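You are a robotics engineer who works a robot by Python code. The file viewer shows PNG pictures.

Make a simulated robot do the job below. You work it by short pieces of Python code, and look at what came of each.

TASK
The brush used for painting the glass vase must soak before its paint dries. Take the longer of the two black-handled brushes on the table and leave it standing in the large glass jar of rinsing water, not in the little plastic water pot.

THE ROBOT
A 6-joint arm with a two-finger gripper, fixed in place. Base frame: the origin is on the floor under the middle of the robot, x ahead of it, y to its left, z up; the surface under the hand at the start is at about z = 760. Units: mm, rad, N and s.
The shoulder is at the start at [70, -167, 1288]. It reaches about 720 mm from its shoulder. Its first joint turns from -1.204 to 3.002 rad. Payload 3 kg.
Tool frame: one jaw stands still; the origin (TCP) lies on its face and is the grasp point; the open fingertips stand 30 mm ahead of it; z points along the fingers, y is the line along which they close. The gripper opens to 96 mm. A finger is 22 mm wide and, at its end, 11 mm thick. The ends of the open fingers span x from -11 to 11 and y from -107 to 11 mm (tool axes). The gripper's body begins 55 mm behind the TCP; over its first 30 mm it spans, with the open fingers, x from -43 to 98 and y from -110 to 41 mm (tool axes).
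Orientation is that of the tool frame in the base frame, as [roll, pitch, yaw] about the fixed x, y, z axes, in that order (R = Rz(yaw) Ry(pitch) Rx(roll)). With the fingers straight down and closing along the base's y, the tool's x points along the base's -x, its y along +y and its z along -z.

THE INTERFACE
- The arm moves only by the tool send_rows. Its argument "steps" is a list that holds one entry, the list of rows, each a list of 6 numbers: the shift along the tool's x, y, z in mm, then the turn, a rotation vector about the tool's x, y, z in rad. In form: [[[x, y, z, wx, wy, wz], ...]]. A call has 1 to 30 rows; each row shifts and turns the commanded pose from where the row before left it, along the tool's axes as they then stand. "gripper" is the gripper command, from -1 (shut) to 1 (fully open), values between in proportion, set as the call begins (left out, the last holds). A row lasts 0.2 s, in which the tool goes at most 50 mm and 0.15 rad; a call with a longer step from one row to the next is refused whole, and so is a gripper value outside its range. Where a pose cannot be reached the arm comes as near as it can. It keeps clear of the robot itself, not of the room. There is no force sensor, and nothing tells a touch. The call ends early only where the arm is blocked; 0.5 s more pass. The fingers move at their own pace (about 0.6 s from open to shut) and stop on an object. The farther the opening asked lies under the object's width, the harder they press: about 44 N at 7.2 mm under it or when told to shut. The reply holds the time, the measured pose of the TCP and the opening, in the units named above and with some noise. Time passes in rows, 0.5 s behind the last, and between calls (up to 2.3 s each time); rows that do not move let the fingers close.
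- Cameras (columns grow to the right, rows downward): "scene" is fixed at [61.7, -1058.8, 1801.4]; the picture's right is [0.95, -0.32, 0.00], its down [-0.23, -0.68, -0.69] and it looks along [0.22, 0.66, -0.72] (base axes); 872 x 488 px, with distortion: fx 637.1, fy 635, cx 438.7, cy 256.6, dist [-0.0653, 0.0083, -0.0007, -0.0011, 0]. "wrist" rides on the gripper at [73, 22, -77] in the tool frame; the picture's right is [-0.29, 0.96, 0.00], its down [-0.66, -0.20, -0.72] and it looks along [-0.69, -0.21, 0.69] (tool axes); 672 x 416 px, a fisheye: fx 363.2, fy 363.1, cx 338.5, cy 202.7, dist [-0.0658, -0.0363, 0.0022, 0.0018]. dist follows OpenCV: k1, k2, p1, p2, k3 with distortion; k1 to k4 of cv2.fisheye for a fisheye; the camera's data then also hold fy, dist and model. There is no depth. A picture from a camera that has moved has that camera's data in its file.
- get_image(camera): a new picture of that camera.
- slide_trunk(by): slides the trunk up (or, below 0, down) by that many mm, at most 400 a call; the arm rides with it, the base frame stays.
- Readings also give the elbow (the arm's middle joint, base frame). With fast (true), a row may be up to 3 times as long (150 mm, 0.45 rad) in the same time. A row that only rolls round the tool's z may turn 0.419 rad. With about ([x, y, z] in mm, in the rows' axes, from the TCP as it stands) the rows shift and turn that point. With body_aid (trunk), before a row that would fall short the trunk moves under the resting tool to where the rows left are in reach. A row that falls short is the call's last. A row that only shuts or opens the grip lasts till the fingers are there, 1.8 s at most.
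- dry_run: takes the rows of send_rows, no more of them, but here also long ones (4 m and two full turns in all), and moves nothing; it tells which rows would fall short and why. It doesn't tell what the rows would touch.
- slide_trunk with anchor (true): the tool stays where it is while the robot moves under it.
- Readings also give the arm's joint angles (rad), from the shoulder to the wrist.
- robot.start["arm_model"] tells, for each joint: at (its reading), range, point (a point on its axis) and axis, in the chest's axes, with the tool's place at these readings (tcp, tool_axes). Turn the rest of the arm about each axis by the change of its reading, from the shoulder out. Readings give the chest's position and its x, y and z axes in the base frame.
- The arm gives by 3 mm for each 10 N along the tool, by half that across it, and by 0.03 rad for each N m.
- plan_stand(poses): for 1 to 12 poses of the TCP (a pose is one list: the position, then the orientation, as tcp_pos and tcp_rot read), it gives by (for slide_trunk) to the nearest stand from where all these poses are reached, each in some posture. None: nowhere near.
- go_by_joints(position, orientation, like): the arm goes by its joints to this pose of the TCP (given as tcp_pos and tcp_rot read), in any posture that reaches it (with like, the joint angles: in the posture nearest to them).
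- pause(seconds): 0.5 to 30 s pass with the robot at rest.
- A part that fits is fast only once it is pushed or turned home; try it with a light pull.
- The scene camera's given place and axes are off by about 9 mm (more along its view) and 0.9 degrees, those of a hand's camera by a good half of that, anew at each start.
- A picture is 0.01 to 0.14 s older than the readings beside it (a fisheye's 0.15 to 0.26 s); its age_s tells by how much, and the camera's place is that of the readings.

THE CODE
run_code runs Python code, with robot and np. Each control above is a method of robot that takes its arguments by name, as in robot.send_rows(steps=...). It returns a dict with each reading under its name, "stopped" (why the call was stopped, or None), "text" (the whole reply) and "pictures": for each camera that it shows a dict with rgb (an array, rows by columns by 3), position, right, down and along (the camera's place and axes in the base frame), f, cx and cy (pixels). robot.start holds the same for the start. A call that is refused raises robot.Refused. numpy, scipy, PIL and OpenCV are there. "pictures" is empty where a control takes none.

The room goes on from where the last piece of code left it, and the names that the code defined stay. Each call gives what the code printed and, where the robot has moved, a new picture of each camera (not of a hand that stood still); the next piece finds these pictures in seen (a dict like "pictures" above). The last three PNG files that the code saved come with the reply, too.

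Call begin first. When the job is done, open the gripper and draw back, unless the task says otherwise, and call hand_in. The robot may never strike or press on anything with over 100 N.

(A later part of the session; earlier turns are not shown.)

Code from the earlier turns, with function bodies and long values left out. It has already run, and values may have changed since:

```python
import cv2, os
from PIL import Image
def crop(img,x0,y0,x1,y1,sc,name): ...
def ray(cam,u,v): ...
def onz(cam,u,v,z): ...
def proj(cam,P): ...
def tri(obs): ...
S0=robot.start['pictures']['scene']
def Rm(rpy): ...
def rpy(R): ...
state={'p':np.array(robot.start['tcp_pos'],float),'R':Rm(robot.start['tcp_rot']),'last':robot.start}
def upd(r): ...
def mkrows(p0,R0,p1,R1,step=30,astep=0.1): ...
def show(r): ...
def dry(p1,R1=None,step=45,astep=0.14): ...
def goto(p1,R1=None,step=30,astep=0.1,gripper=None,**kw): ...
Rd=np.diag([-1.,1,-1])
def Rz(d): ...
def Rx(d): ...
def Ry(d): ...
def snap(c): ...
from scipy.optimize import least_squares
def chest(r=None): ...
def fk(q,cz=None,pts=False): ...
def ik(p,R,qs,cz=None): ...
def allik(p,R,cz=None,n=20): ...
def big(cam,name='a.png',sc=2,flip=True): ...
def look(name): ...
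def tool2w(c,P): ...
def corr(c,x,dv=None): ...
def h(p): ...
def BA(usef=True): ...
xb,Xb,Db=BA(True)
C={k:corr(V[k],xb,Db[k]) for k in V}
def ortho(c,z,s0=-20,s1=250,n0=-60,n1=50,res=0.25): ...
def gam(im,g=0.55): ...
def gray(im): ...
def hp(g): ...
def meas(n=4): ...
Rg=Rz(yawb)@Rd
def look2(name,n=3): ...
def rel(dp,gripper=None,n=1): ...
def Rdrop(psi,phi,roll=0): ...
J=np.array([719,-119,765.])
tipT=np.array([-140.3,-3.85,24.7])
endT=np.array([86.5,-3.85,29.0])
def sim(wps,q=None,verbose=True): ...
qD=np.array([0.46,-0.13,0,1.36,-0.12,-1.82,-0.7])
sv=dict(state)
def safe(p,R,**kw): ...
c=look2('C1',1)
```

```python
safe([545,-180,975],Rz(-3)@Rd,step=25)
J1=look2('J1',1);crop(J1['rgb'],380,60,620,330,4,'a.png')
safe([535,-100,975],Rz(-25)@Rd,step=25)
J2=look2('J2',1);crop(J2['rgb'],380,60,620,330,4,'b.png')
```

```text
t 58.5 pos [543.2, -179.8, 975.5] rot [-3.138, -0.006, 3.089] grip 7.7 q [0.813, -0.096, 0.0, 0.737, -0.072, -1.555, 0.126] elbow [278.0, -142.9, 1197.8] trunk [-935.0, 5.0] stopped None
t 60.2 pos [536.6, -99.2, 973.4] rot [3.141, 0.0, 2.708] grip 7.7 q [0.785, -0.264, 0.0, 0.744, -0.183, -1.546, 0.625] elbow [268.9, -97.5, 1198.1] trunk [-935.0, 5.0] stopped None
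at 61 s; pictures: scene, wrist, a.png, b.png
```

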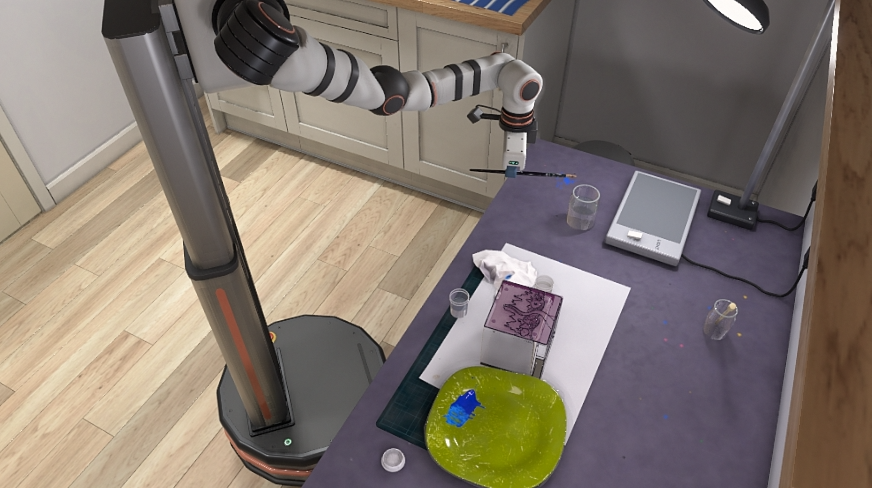

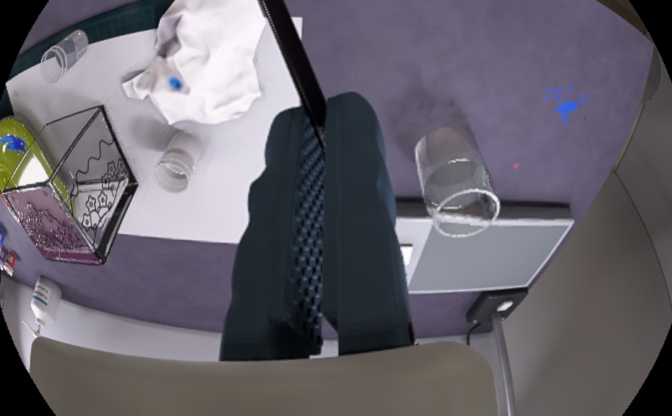

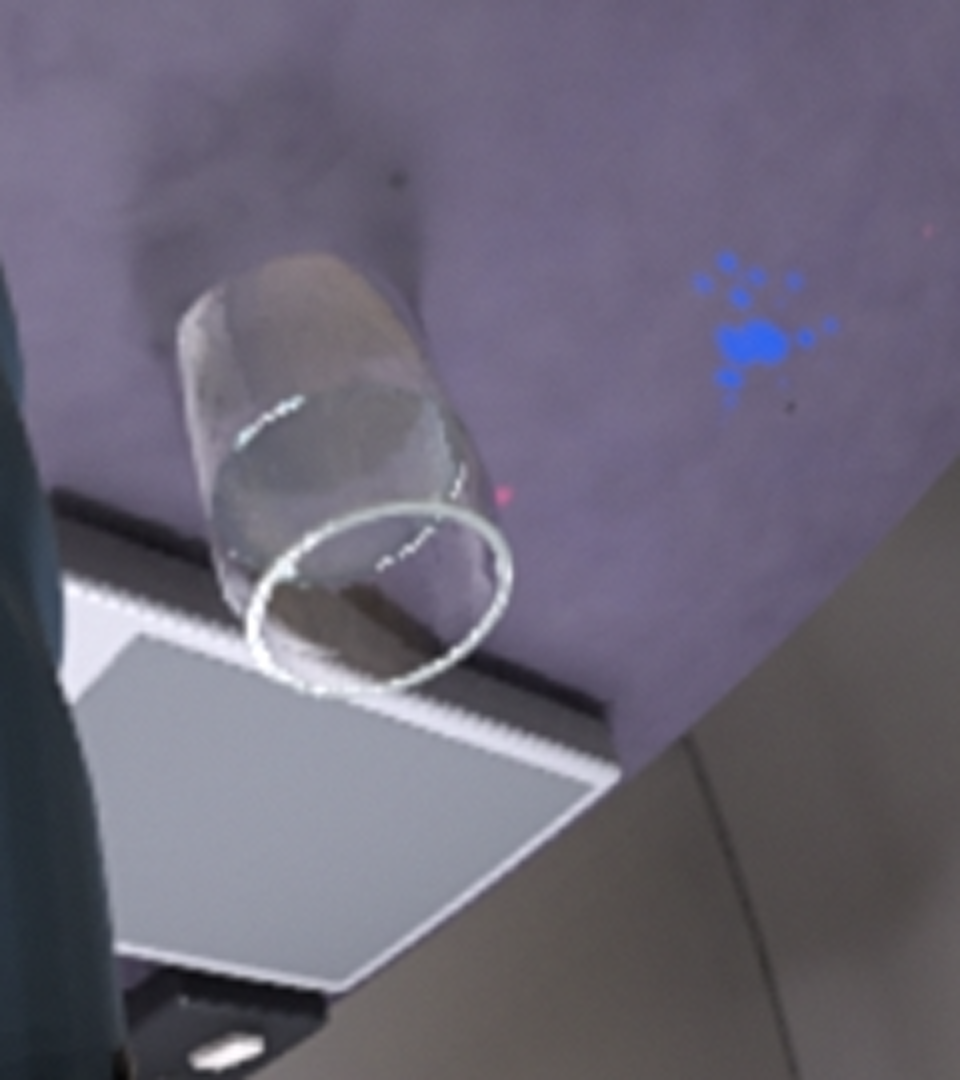

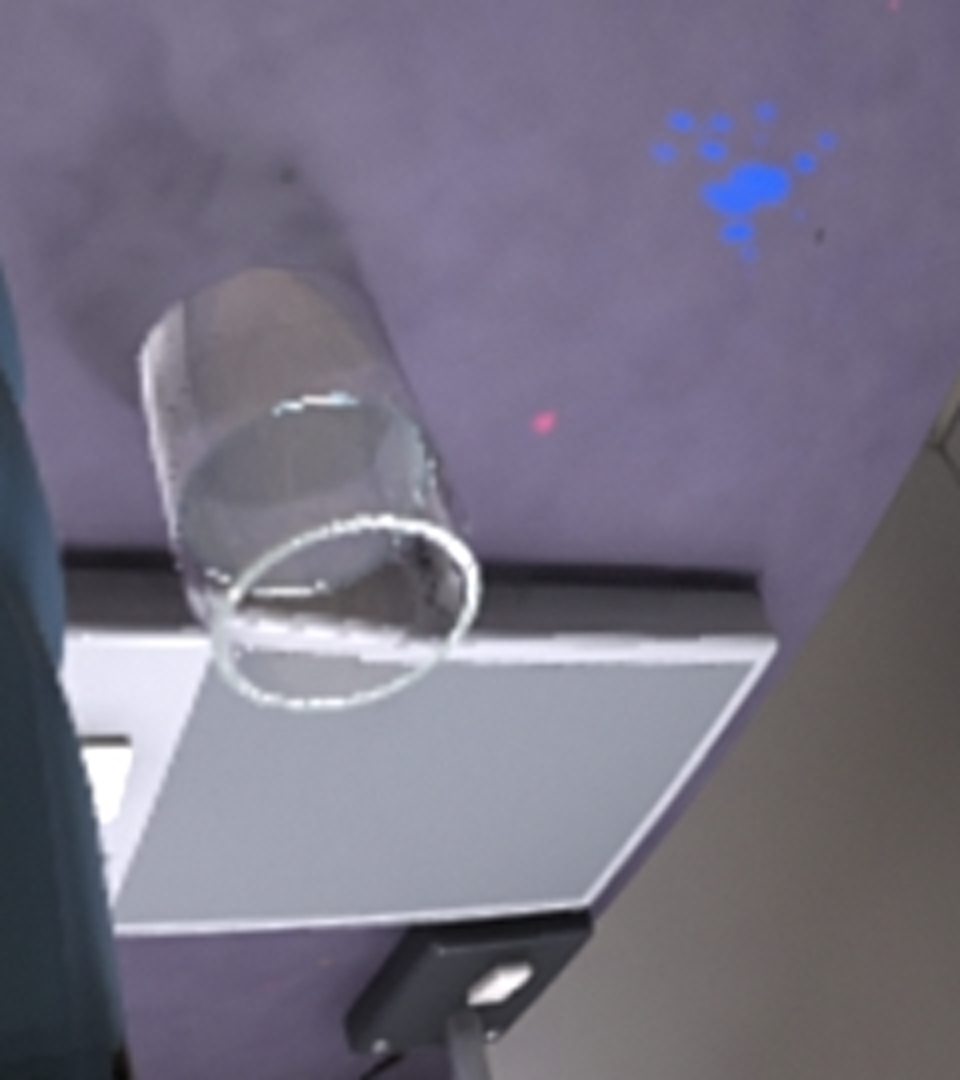

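```python
def c4(p): return (380+(p[0]+.5)/4-.5,60+(p[1]+.5)/4-.5)
rim1=[c4(p) for p in [(253,630),(285,572),(350,525),(420,507),(480,524),(507,572),(485,625),(430,670),(370,692),(315,690),(268,668)]]
rim2=[c4(p) for p in [(217,640),(240,593),(300,543),(375,521),(440,535),(474,592),(452,645),(400,685),(315,705),(250,691)]]
wat1=[c4(p) for p in [(213,500),(240,445),(300,400),(370,385),(430,405)]]
wat2=[c4(p) for p in [(178,515),(215,445),(280,408),(350,397),(405,420)]]
bas1=[c4(p) for p in [(180,330),(210,290),(260,263),(320,253),(355,270)]]
bas2=[c4(p) for p in [(142,350),(175,305),(220,277),(270,267),(330,280)]]
def circ_res(c,pts,ctr,rad):
    return [np.hypot(*(onz(c,u,v,ctr[2])-ctr)[:2])-rad for u,v in pts]
def f(x):
    r=circ_res(J1,rim1,x[:3],x[3])+circ_res(J2,rim2,x[:3],x[3])
    for k,p in (('W0',(466,267)),('W1',(453,217)),('W2',(463,261)),('W10',(567,385))): r+=list((proj(C[k],x[:3])[0]-p)*0.7)
    return r
s=least_squares(f,[719,-119,849,27]);print(s.x,np.abs(s.fun).max());JR=s.x
for nm,a,b in (('water',wat1,wat2),('base',bas1,bas2)):
    s=least_squares(lambda x:circ_res(J1,a,np.r_[JR[:2],x[0]],x[1])+circ_res(J2,b,np.r_[JR[:2],x[0]],x[1]),[790,28]);print(nm,s.x,np.abs(s.fun).max())
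for nm,a,b in (('pink',(504,494),(543,422)),('dark',(397,180),(288,174)),('dark2',(790,407),(820,235)),('lb',(620,773),(777,645))):
    print(nm,tri([(J1,*c4(a)),(J2,*c4(b))]))
# scene calibration
def a4(p): return (360+(p[0]+.5)/4-.5,230+(p[1]+.5)/4-.5)
def b4(p): return (520+(p[0]+.5)/4-.5,130+(p[1]+.5)/4-.5)
SF=[(Xb['tip'],a4((364,460))),(Xb['end'],a4((120,822))),(Xb['pc'],a4((238,587))),(Xb['pfar'],b4((444,632))),(Xb['splat'],b4((190,202))),(Xb['vtop'],a4((574,202))),(JR[:3],b4((265,254))),(Xb['dot'],a4((450,591))),(Xb['cloth'],a4((594,187))),(Xb['estop'],(271.5,338))]
def f(x): 
    c=corr(S0,x);return np.r_[np.concatenate([proj(c,P)[0]-p for P,p in SF[:-1]])/0.6,x[:3]/9,x[3:]/0.015]
s=least_squares(f,np.zeros(6),loss='soft_l1');xs=s.x;print(xs[:3],np.degrees(xs[3:]),s.fun)
Sx=corr(snap('scene'),xs)
def overlay(c,x0,y0,x1,y1,sc,name,pts=(),circ=()):
    im=cv2.resize(c['rgb'][y0:y1,x0:x1],None,fx=sc,fy=sc,interpolation=cv2.INTER_CUBIC)
    def pp(P): return ((proj(c,P)-[x0,y0]+.5)*sc-.5)
    for P in pts:
        u,v=pp(P)[0];cv2.circle(im,(int(u),int(v)),4,(255,255,0),1)
    for ctr,rad in circ:
        t=np.linspace(0,2*np.pi,24,endpoint=False)
        for u,v in pp(np.array(ctr)+rad*np.stack([np.cos(t),np.sin(t),0*t],1)): cv2.circle(im,(int(u),int(v)),1,(255,0,0),-1)
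    Image.fromarray(im).save(name)
def bw(): return state['p']+state['R']@tipT,state['p']+state['R']@endT
overlay(Sx,450,130,620,250,6,'a.png',bw(),[(JR[:3],JR[3]),([JR[0],JR[1],759],28)])
```

```text
[ 725.29 -117.31  848.23   29.57] 2.2140899487170143
water [811.4   31.76] 0.9578924213777569
base [760.22  32.11] 1.7361293728762561
pink (array([791.67, -59.91, 765.59]), [0.2, 0.2])
dark (array([679.42, -81.99, 759.4 ]), [0.0, 0.0])
dark2 (array([792.43,  48.96, 761.  ]), [0.0, 0.0])
lb (array([925.89, -17.75, 789.76]), [0.4, 0.4])
[-8.29  6.98 -4.2 ] [-0.35 -0.11 -0.26] [ 1.04 -0.72 -0.43 -0.07 -0.58  0.46 -2.78 -2.25  0.24  0.61 -0.07  0.46
  1.1  -0.85  0.3   0.43 -0.05  0.58 -0.92  0.78 -0.47 -0.4  -0.13 -0.3 ]
at 61 s; pictures: a.png
```

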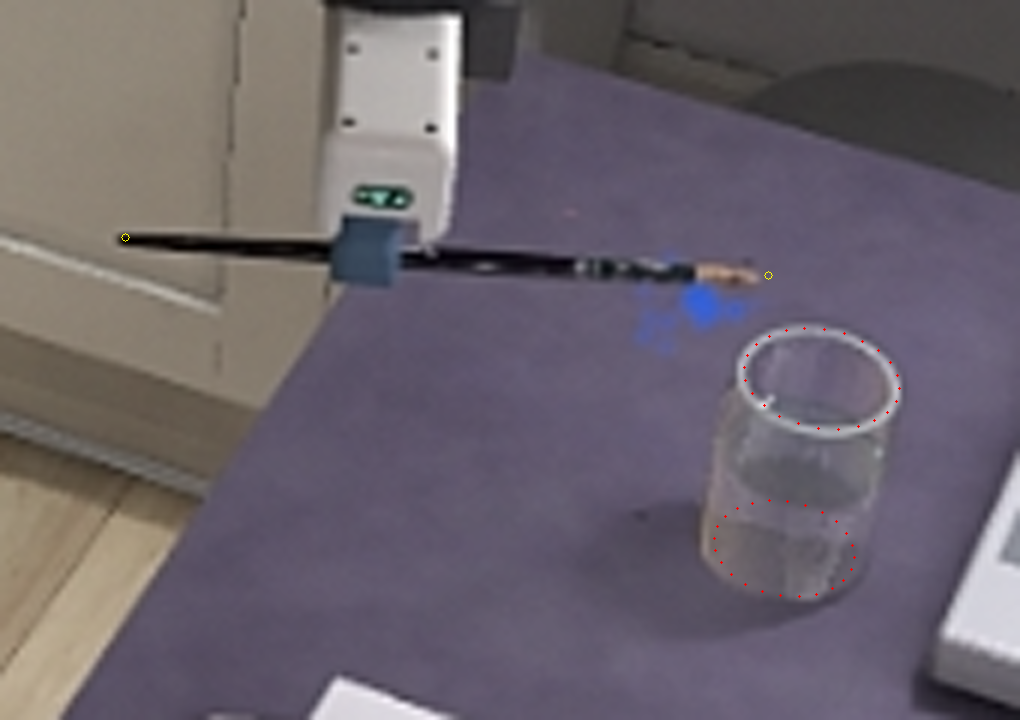

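```python
safe([495,-180,988],Rz(-60)@Rd,step=25)
safe([495,-180,988],Rz(-150)@Rd,step=25)
safe([560,-180,1015],Rdrop(28,60),step=20,astep=0.08)
safe([630,-165,1040],Rdrop(27,25),step=20,astep=0.08)
c=look2('C2',1);big(c,'b.png')
Sx=corr(snap('scene'),xs)
overlay(Sx,450,30,650,250,5,'a.png',bw(),[(JR[:3],JR[3])])
```

```text
t 62.5 pos [493.7, -181.1, 985.8] rot [-3.135, -0.001, 2.094] grip 7.7 q [0.555, -0.12, 0.0, 1.222, -0.108, -1.784, 1.089] elbow [230.1, -132.9, 1152.3] trunk [-935.0, 5.0] stopped None
t 66.0 pos [494.7, -179.1, 987.6] rot [-3.138, -0.004, 0.521] grip 7.7 q [0.557, -0.122, 0.0, 1.225, -0.103, -1.78, 2.662] elbow [227.9, -135.1, 1155.1] trunk [-935.0, 5.0] stopped None
t 67.7 pos [560.8, -180.9, 1016.8] rot [3.136, -0.523, 0.492] grip 7.7 q [0.478, 0.0, 0.0, 1.419, 0.234, -1.428, 2.672] elbow [218.4, -165.6, 1136.6] trunk [-935.0, 5.0] stopped None
t 69.7 pos [630.8, -163.5, 1038.9] rot [3.139, -1.14, 0.475] grip 7.7 q [0.449, 0.082, 0.0, 1.304, 0.735, -0.782, 2.414] elbow [209.7, -189.7, 1134.7] trunk [-935.0, 5.0] stopped None
at 70 s; pictures: scene, wrist, b.png, a.png
```

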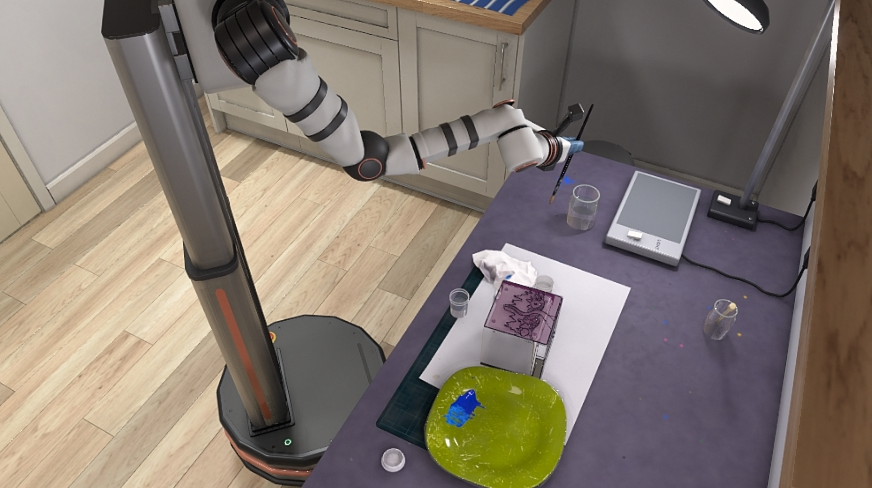

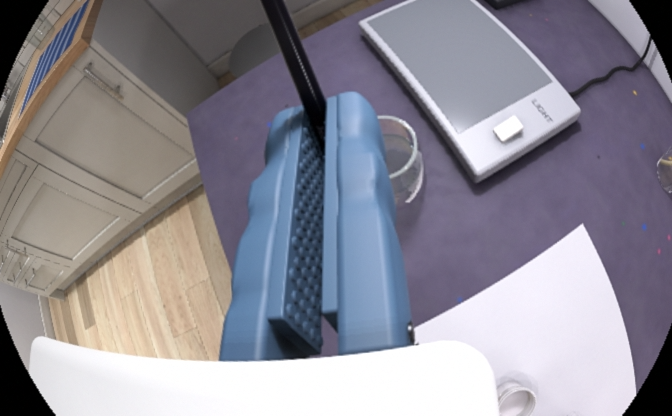

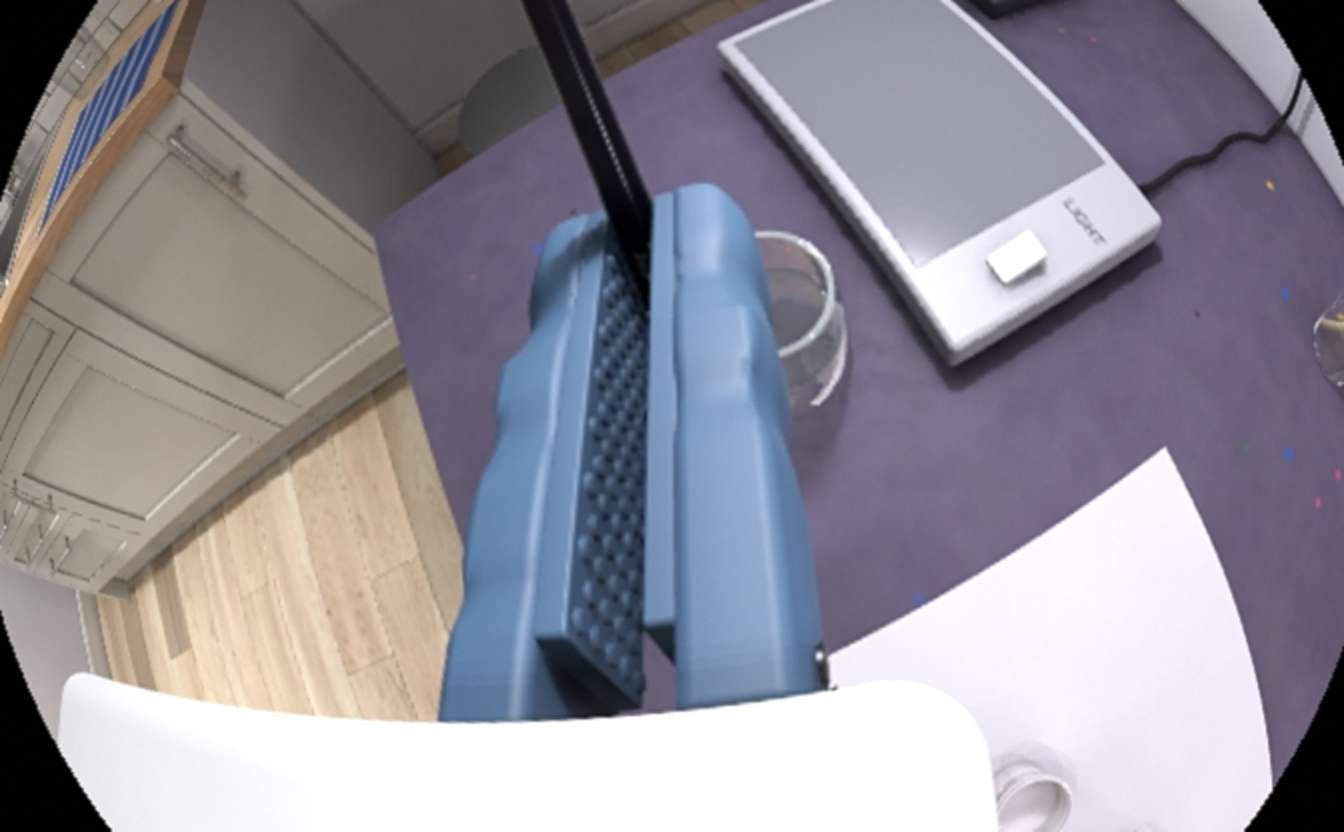

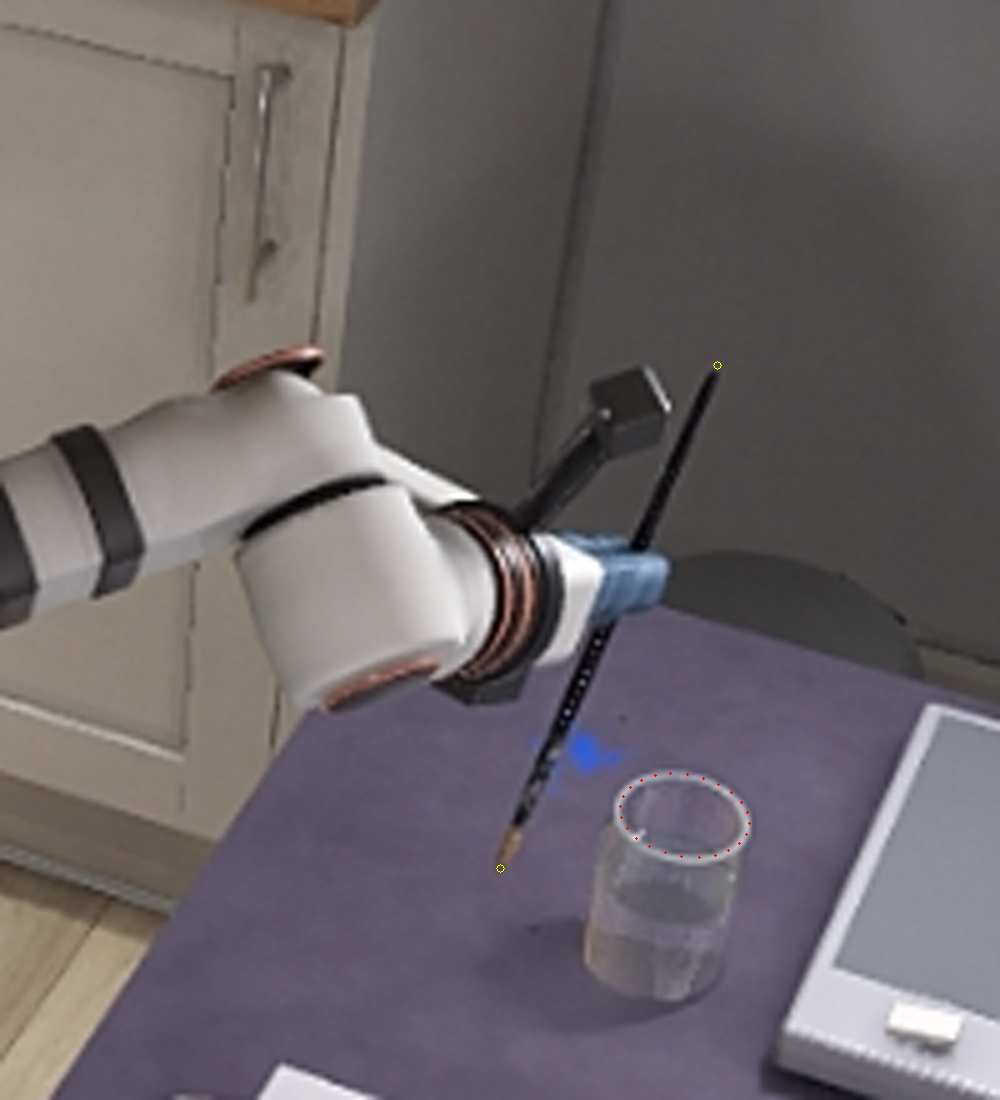

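```python
C2=c
r=robot.slide_trunk(by=-125,anchor=True);upd(r);show(r)
r=robot.slide_trunk(by=-125,anchor=True);upd(r);show(r);print(r['chest position'])
```

```text
t 72.6 pos [630.0, -164.4, 1039.6] rot [3.139, -1.138, 0.475] grip 7.7 q [0.536, 0.084, 0.0, 1.616, 0.562, -1.108, 2.704] elbow [224.3, -187.2, 1019.7] trunk [-810.0, 130.0] stopped None
t 75.2 pos [630.3, -165.5, 1040.5] rot [3.139, -1.138, 0.475] grip 7.7 q [0.789, 0.089, 0.0, 1.698, 0.518, -1.405, 2.864] elbow [275.4, -188.5, 943.3] trunk [-685.0, 255.0] stopped None
[1.6, -1.7, 1110.0]
at 75 s; pictures: scene, wrist
```

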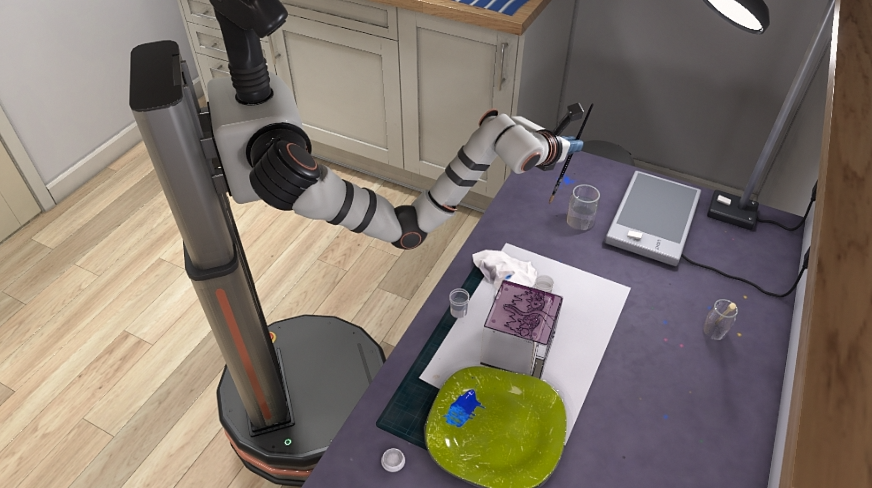

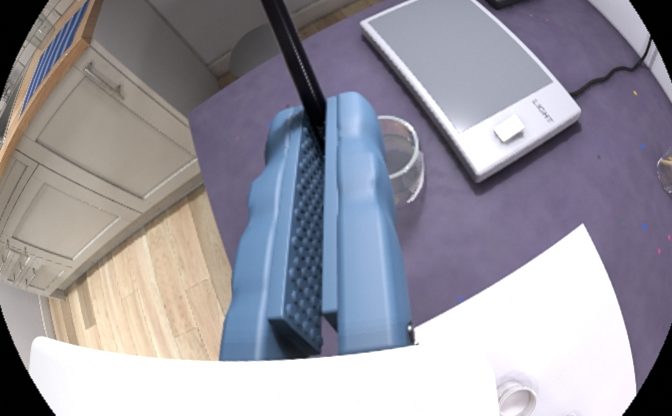

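```python
psi=24;Rr=Rdrop(psi,25);hd=Rz(psi)@np.array([1,0,0.]);lat=np.array([-hd[1],hd[0],0])
Jc=np.array([JR[0],JR[1],0.])
def tcp_for(h,z,l=0,R=None):
    R=Rr if R is None else R
    return Jc+hd*h+lat*l+[0,0,z]-R@tipT
safe(tcp_for(-30,890),Rr,step=20)
K1=look2('K1',1)
safe(tcp_for(0,868),Rr,step=12)
K2=look2('K2',1)
print(bw())
overlay(K1,300,50,600,400,3,'b.png',bw()[:0],[(JR[:3],JR[3])])
overlay(K2,300,50,600,400,3,'c.png',bw()[:1],[(JR[:3],JR[3])])
Sx=corr(snap('scene'),xs)
overlay(Sx,520,90,660,250,6,'a.png',bw(),[(JR[:3],JR[3])])
```

```text
t 77.0 pos [732.7, -116.0, 1026.0] rot [-3.131, -1.13, 0.412] grip 7.7 q [1.143, -0.077, 0.0, 0.934, 0.361, -1.011, 2.761] elbow [319.8, -146.8, 1023.7] trunk [-685.0, 255.0] stopped None
t 79.0 pos [761.6, -106.8, 1006.9] rot [-3.141, -1.134, 0.42] grip 7.7 q [1.377, -0.08, 0.0, 0.405, 0.463, -0.728, 2.621] elbow [332.0, -147.2, 1089.1] trunk [-685.0, 255.0] stopped None
(array([ 726.26, -118.35,  869.32]), array([ 817.43,  -77.63, 1073.01]))
at 80 s; pictures: scene, wrist, b.png, c.png, a.png
```

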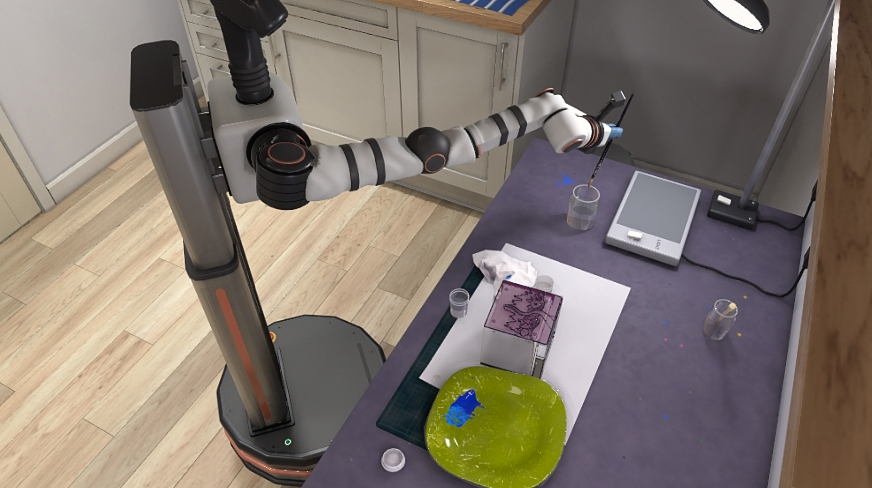

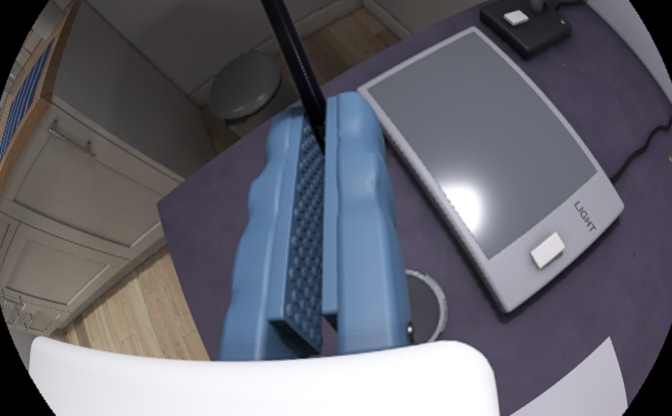

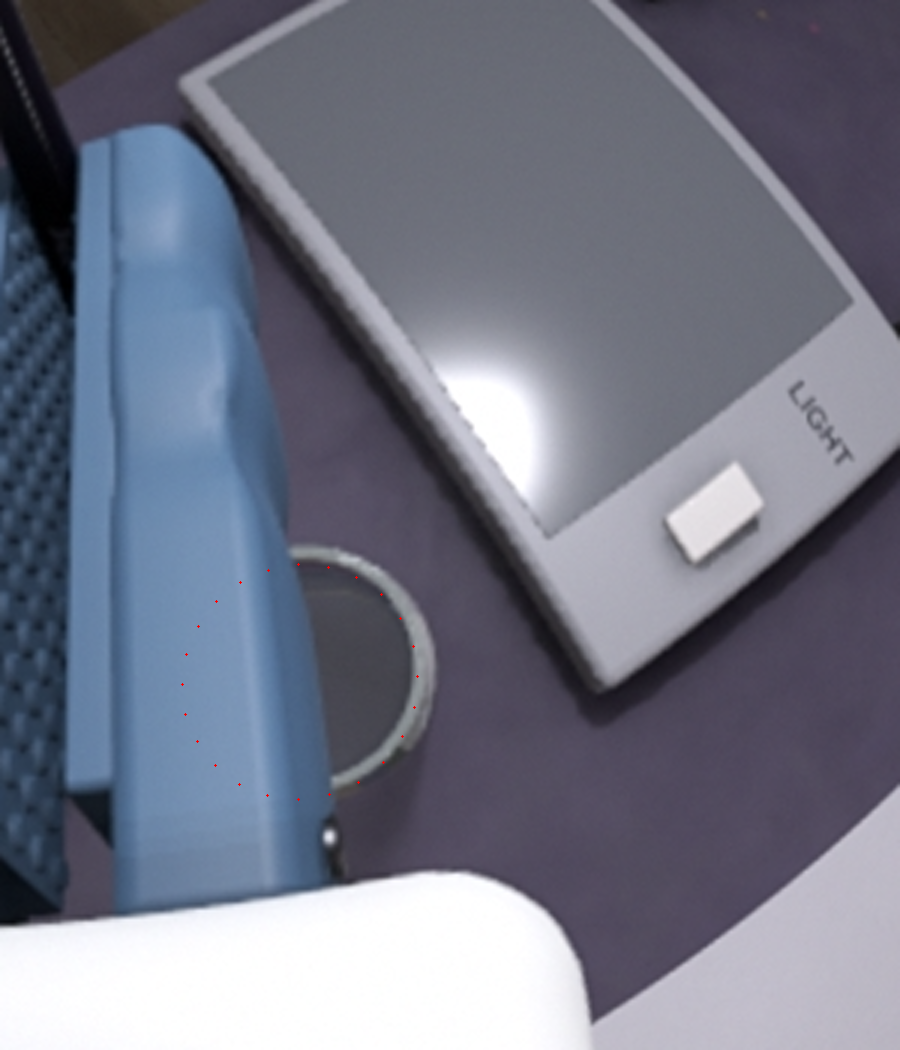

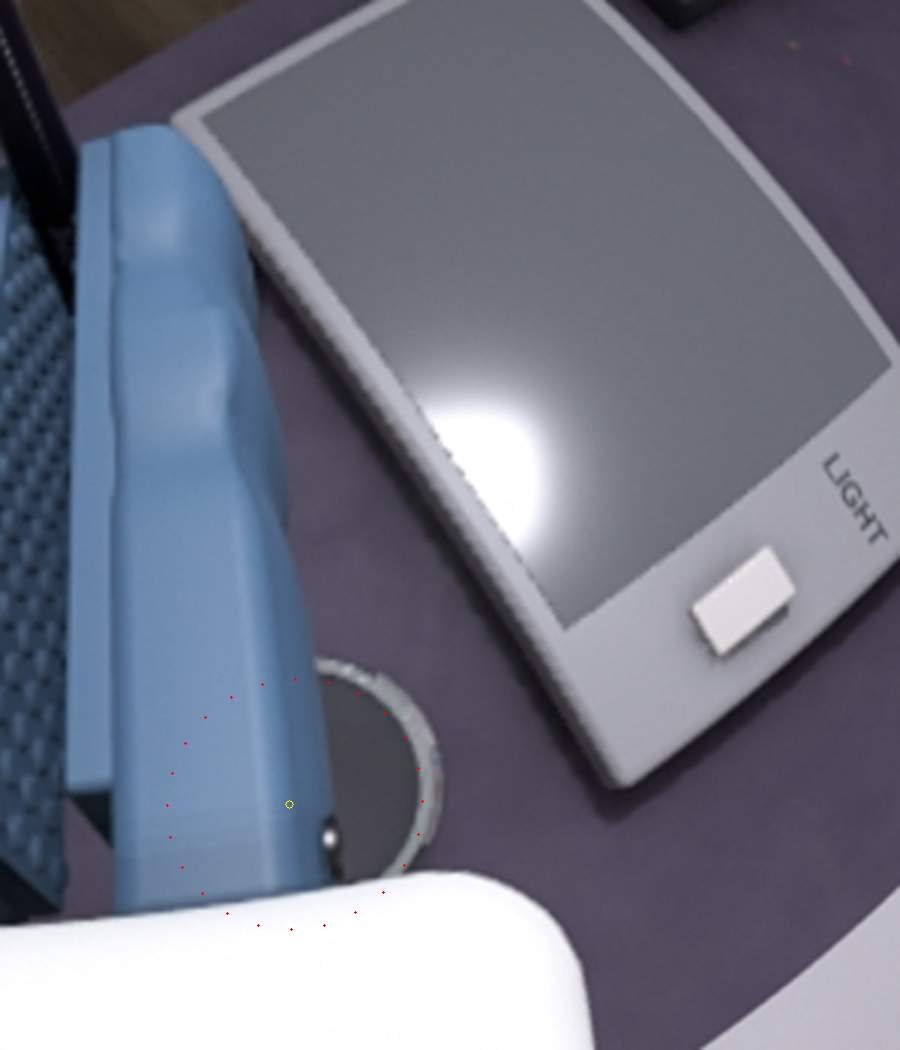

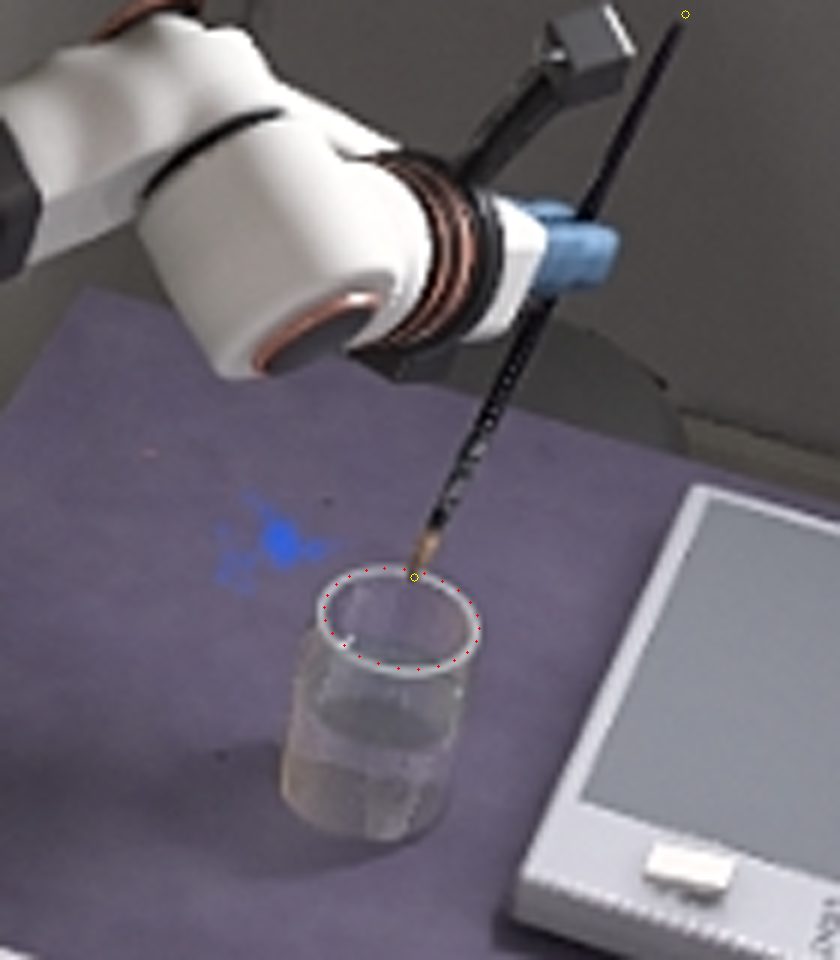

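```python
def c3(p): return (300+(p[0]+.5)/3-.5,50+(p[1]+.5)/3-.5)
k1=[c3(p) for p in [(300,553),(350,563),(395,595),(420,645),(422,700),(400,745),(345,780)]]
k2=[c3(p) for p in [(325,665),(370,685),(410,725),(430,780),(420,840),(397,868)]]
offs=[]
for c,k in ((K1,k1),(K2,k2)):
    s=least_squares(lambda x:circ_res(c,k,np.r_[x,JR[2]],JR[3]),JR[:2]);d=np.r_[s.x-JR[:2],0];print(s.x,d@hd,d@lat,np.abs(s.fun).max());offs.append(d)
Jc=np.array([JR[0],JR[1],0.])+0.7*np.mean(offs,0);print(Jc)
def rep():
    t,e=bw();u=(e-t)/np.linalg.norm(e-t);x=t+u*(848-t[2])/u[2]
    print('tip h,l,z',np.round([(t-Jc)@hd,(t-Jc)@lat,t[2]],1),'at rim h,l',np.round([(x-Jc)@hd,(x-Jc)@lat],1))
safe(tcp_for(-4,835),Rr,step=8);rep()
safe(tcp_for(-13,800),Rr,step=8);rep()
K3=look2('K3',1)
overlay(K3,300,50,600,400,3,'b.png',(),[(np.r_[Jc[:2],848],JR[3])])
Sx=corr(snap('scene'),xs)
overlay(Sx,530,120,660,250,7,'a.png',bw(),[(JR[:3],JR[3])])
```

```text
[ 728.03 -118.25] 2.127380380596603 -1.979830173601254 0.6727476138765525
[ 728.67 -117.83] 2.8767939600565473 -1.855905495348423 0.6070720592341488
[ 727.43 -117.82    0.  ]
t 80.9 pos [759.5, -106.9, 971.4] rot [-3.139, -1.136, 0.419] grip 7.7 q [1.295, -0.077, 0.0, 0.442, 0.487, -0.689, 2.583] elbow [329.2, -148.3, 1061.1] trunk [-685.0, 255.0] stopped None
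tip h,l,z [ -3.    0.8 833.8] at rim h,l [4.  0.8]
t 82.5 pos [749.6, -113.4, 938.3] rot [3.137, -1.135, 0.42] grip 7.7 q [1.162, -0.072, 0.0, 0.576, 0.482, -0.691, 2.576] elbow [321.7, -146.5, 1029.3] trunk [-685.0, 255.0] stopped None
tip h,l,z [-14.8  -1.3 800.7] at rim h,l [ 8.4 -1.3]
at 83 s; pictures: scene, wrist, b.png, a.png
```

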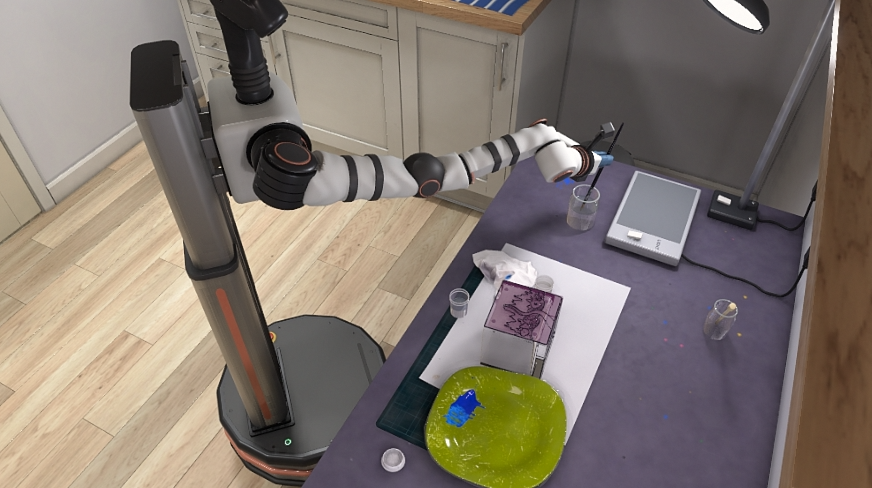

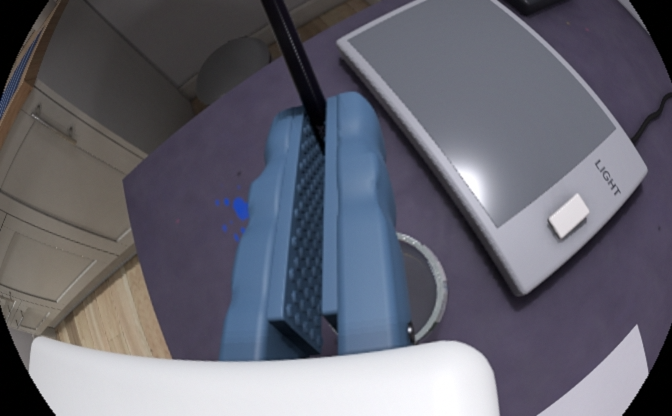

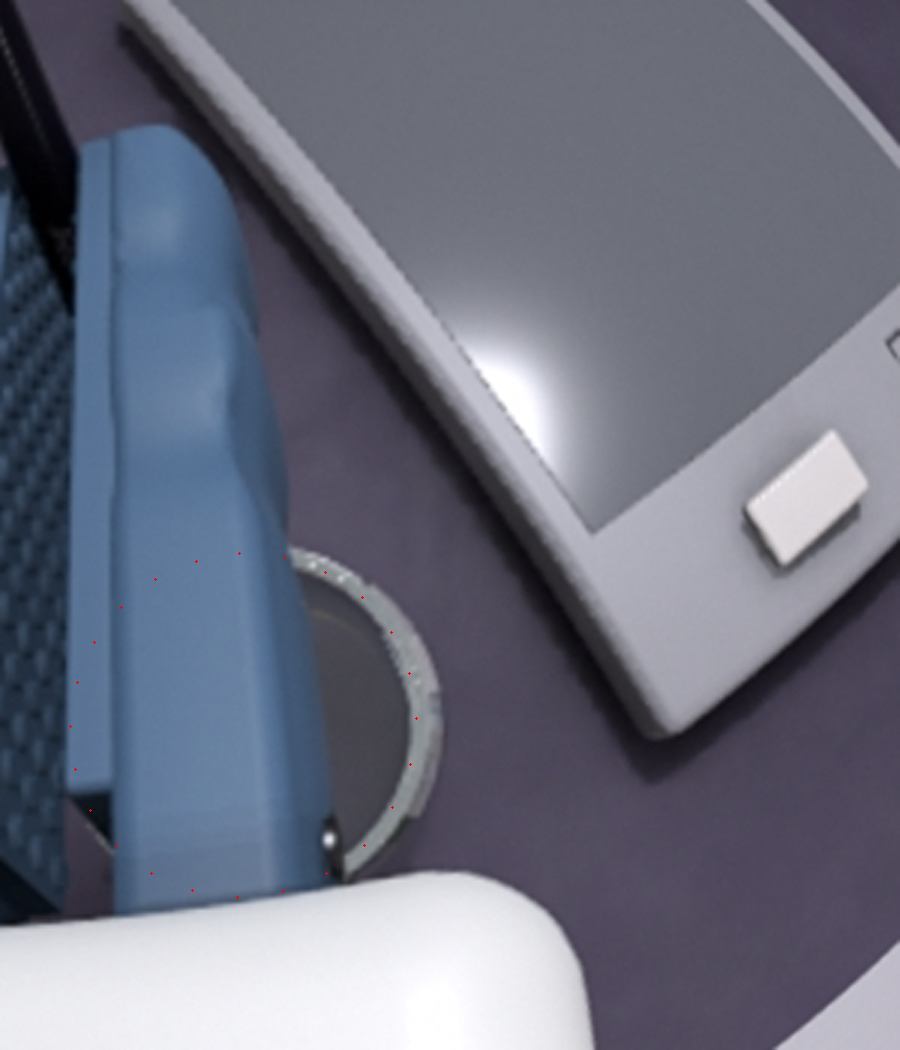

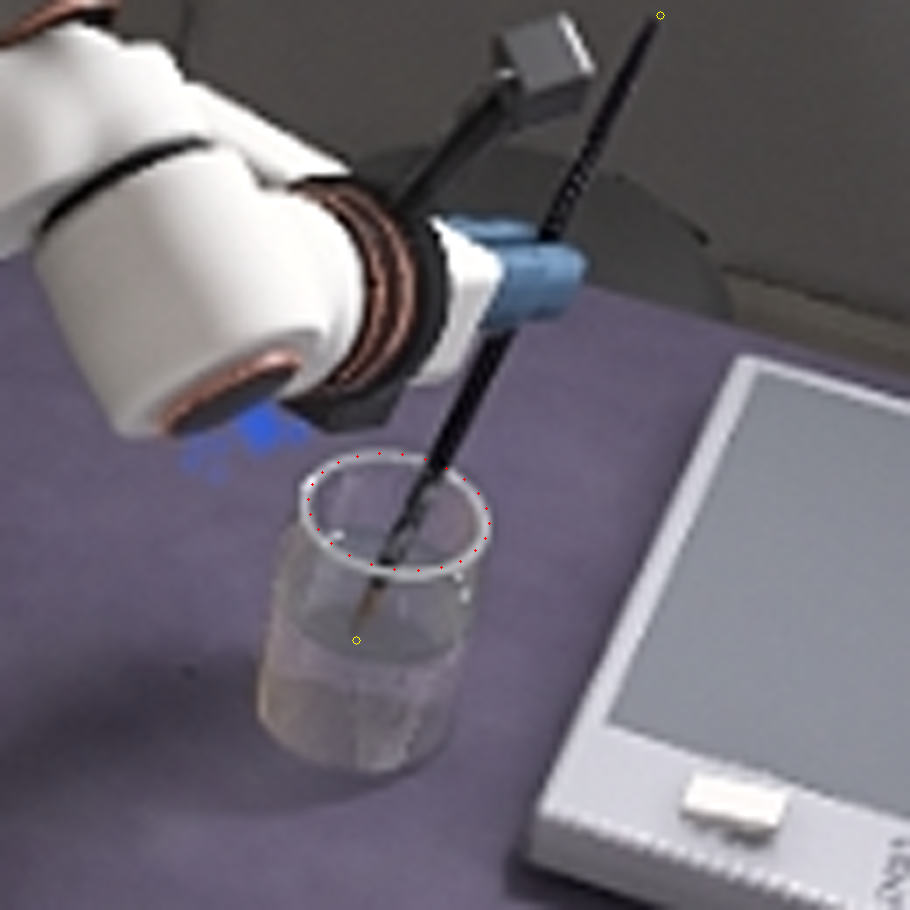

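```python
safe(tcp_for(-17,782),Rr,step=6);rep()
safe(tcp_for(-19.5,769),Rr,step=4);rep()
K4=look2('K4',1)
overlay(K4,220,0,520,400,3,'b.png',(),[(np.r_[Jc[:2],848],JR[3])])
Sx=corr(snap('scene'),xs)
overlay(Sx,530,120,660,250,7,'a.png',bw(),[(JR[:3],JR[3]),([JR[0],JR[1],759],32)])
```

```text
t 84.2 pos [746.7, -111.8, 919.8] rot [3.137, -1.135, 0.42] grip 7.7 q [1.126, -0.072, 0.0, 0.576, 0.503, -0.663, 2.548] elbow [318.9, -146.6, 1020.4] trunk [-685.0, 255.0] stopped None
tip h,l,z [-16.8   1.4 782.2] at rim h,l [15.4  1.4]
t 85.3 pos [745.8, -115.2, 905.9] rot [3.137, -1.135, 0.422] grip 7.7 q [1.121, -0.065, 0.0, 0.546, 0.538, -0.634, 2.508] elbow [320.1, -152.2, 1019.5] trunk [-685.0, 255.0] stopped None
tip h,l,z [-19.   -1.5 768.3] at rim h,l [20.  -1.3]
at 86 s; pictures: scene, wrist, b.png, a.png
```

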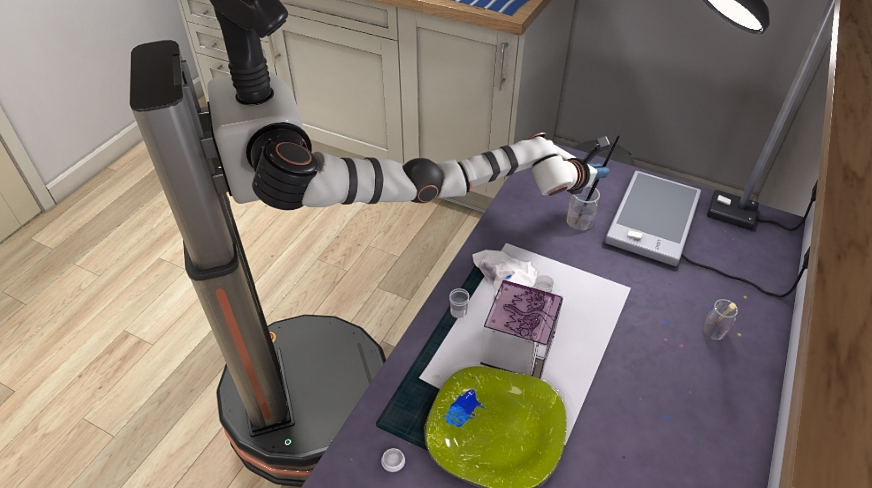

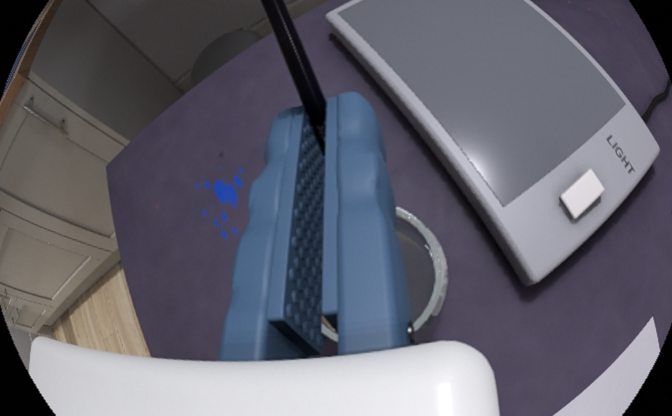

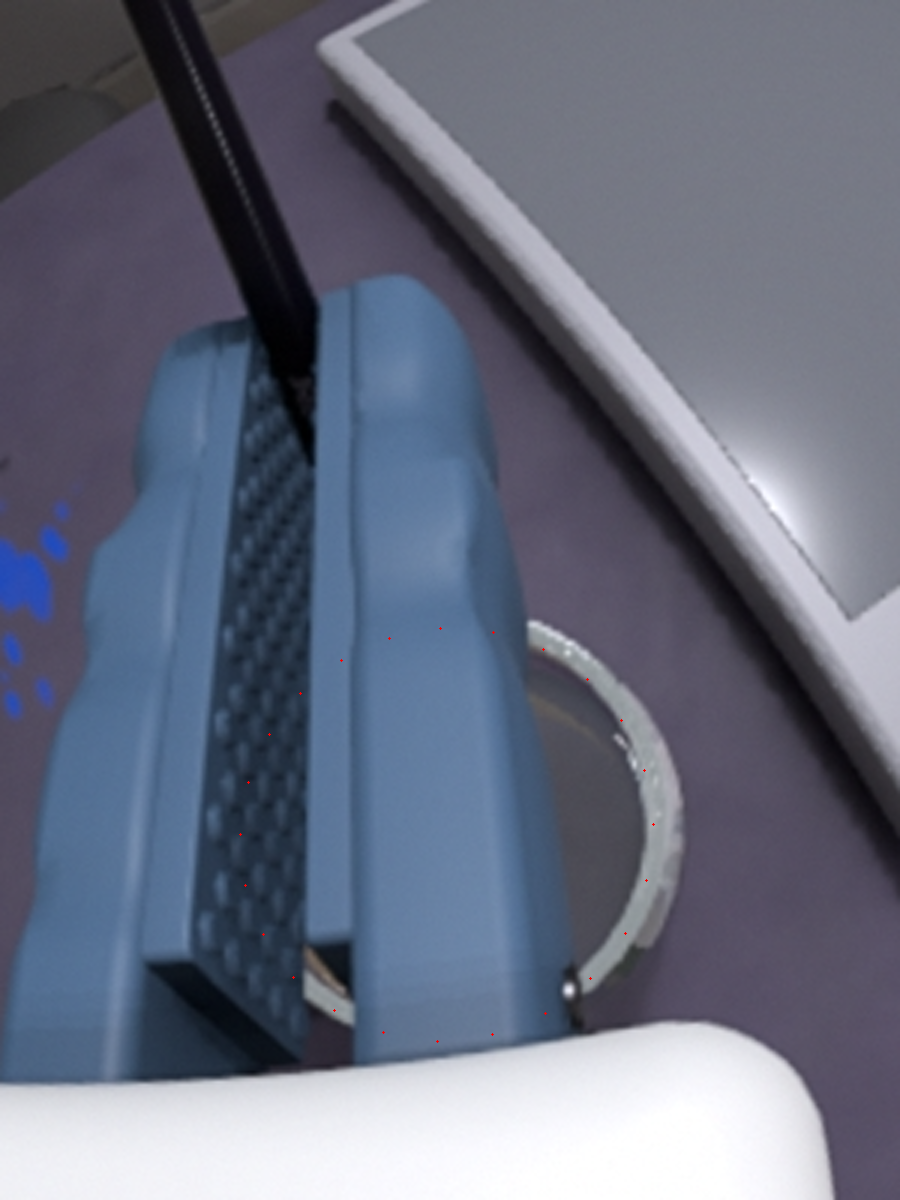

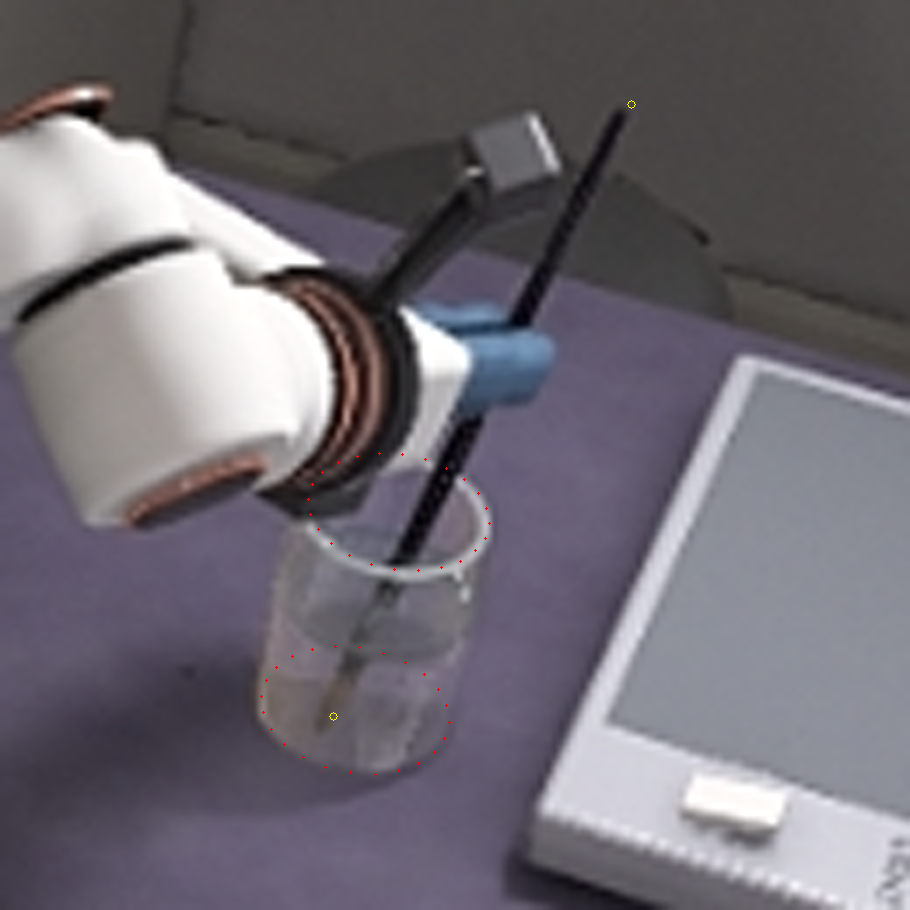

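```python
r=robot.send_rows(steps=[[[0]*6]*3],gripper=13/48-1);upd(r);show(r)
r=robot.pause(seconds=1.5)
r=robot.send_rows(steps=[[[0]*6]*3],gripper=36/48-1);upd(r);show(r)
K5=look2('K5',2)
Sx=corr(snap('scene'),xs)
overlay(Sx,530,120,660,250,7,'a.png',(),[(JR[:3],JR[3]),([JR[0],JR[1],759],32)])
```

```text
t 86.7 pos [744.0, -114.3, 906.1] rot [3.138, -1.135, 0.418] grip 12.6 q [1.126, -0.065, 0.0, 0.538, 0.539, -0.632, 2.506] elbow [316.5, -150.7, 1022.6] trunk [-685.0, 255.0] stopped None
t 89.4 pos [743.5, -114.7, 906.1] rot [-3.141, -1.135, 0.414] grip 36.2 q [1.119, -0.065, 0.0, 0.552, 0.536, -0.639, 2.513] elbow [318.8, -149.9, 1016.9] trunk [-685.0, 255.0] stopped None
at 90 s; pictures: scene, wrist, a.png
```

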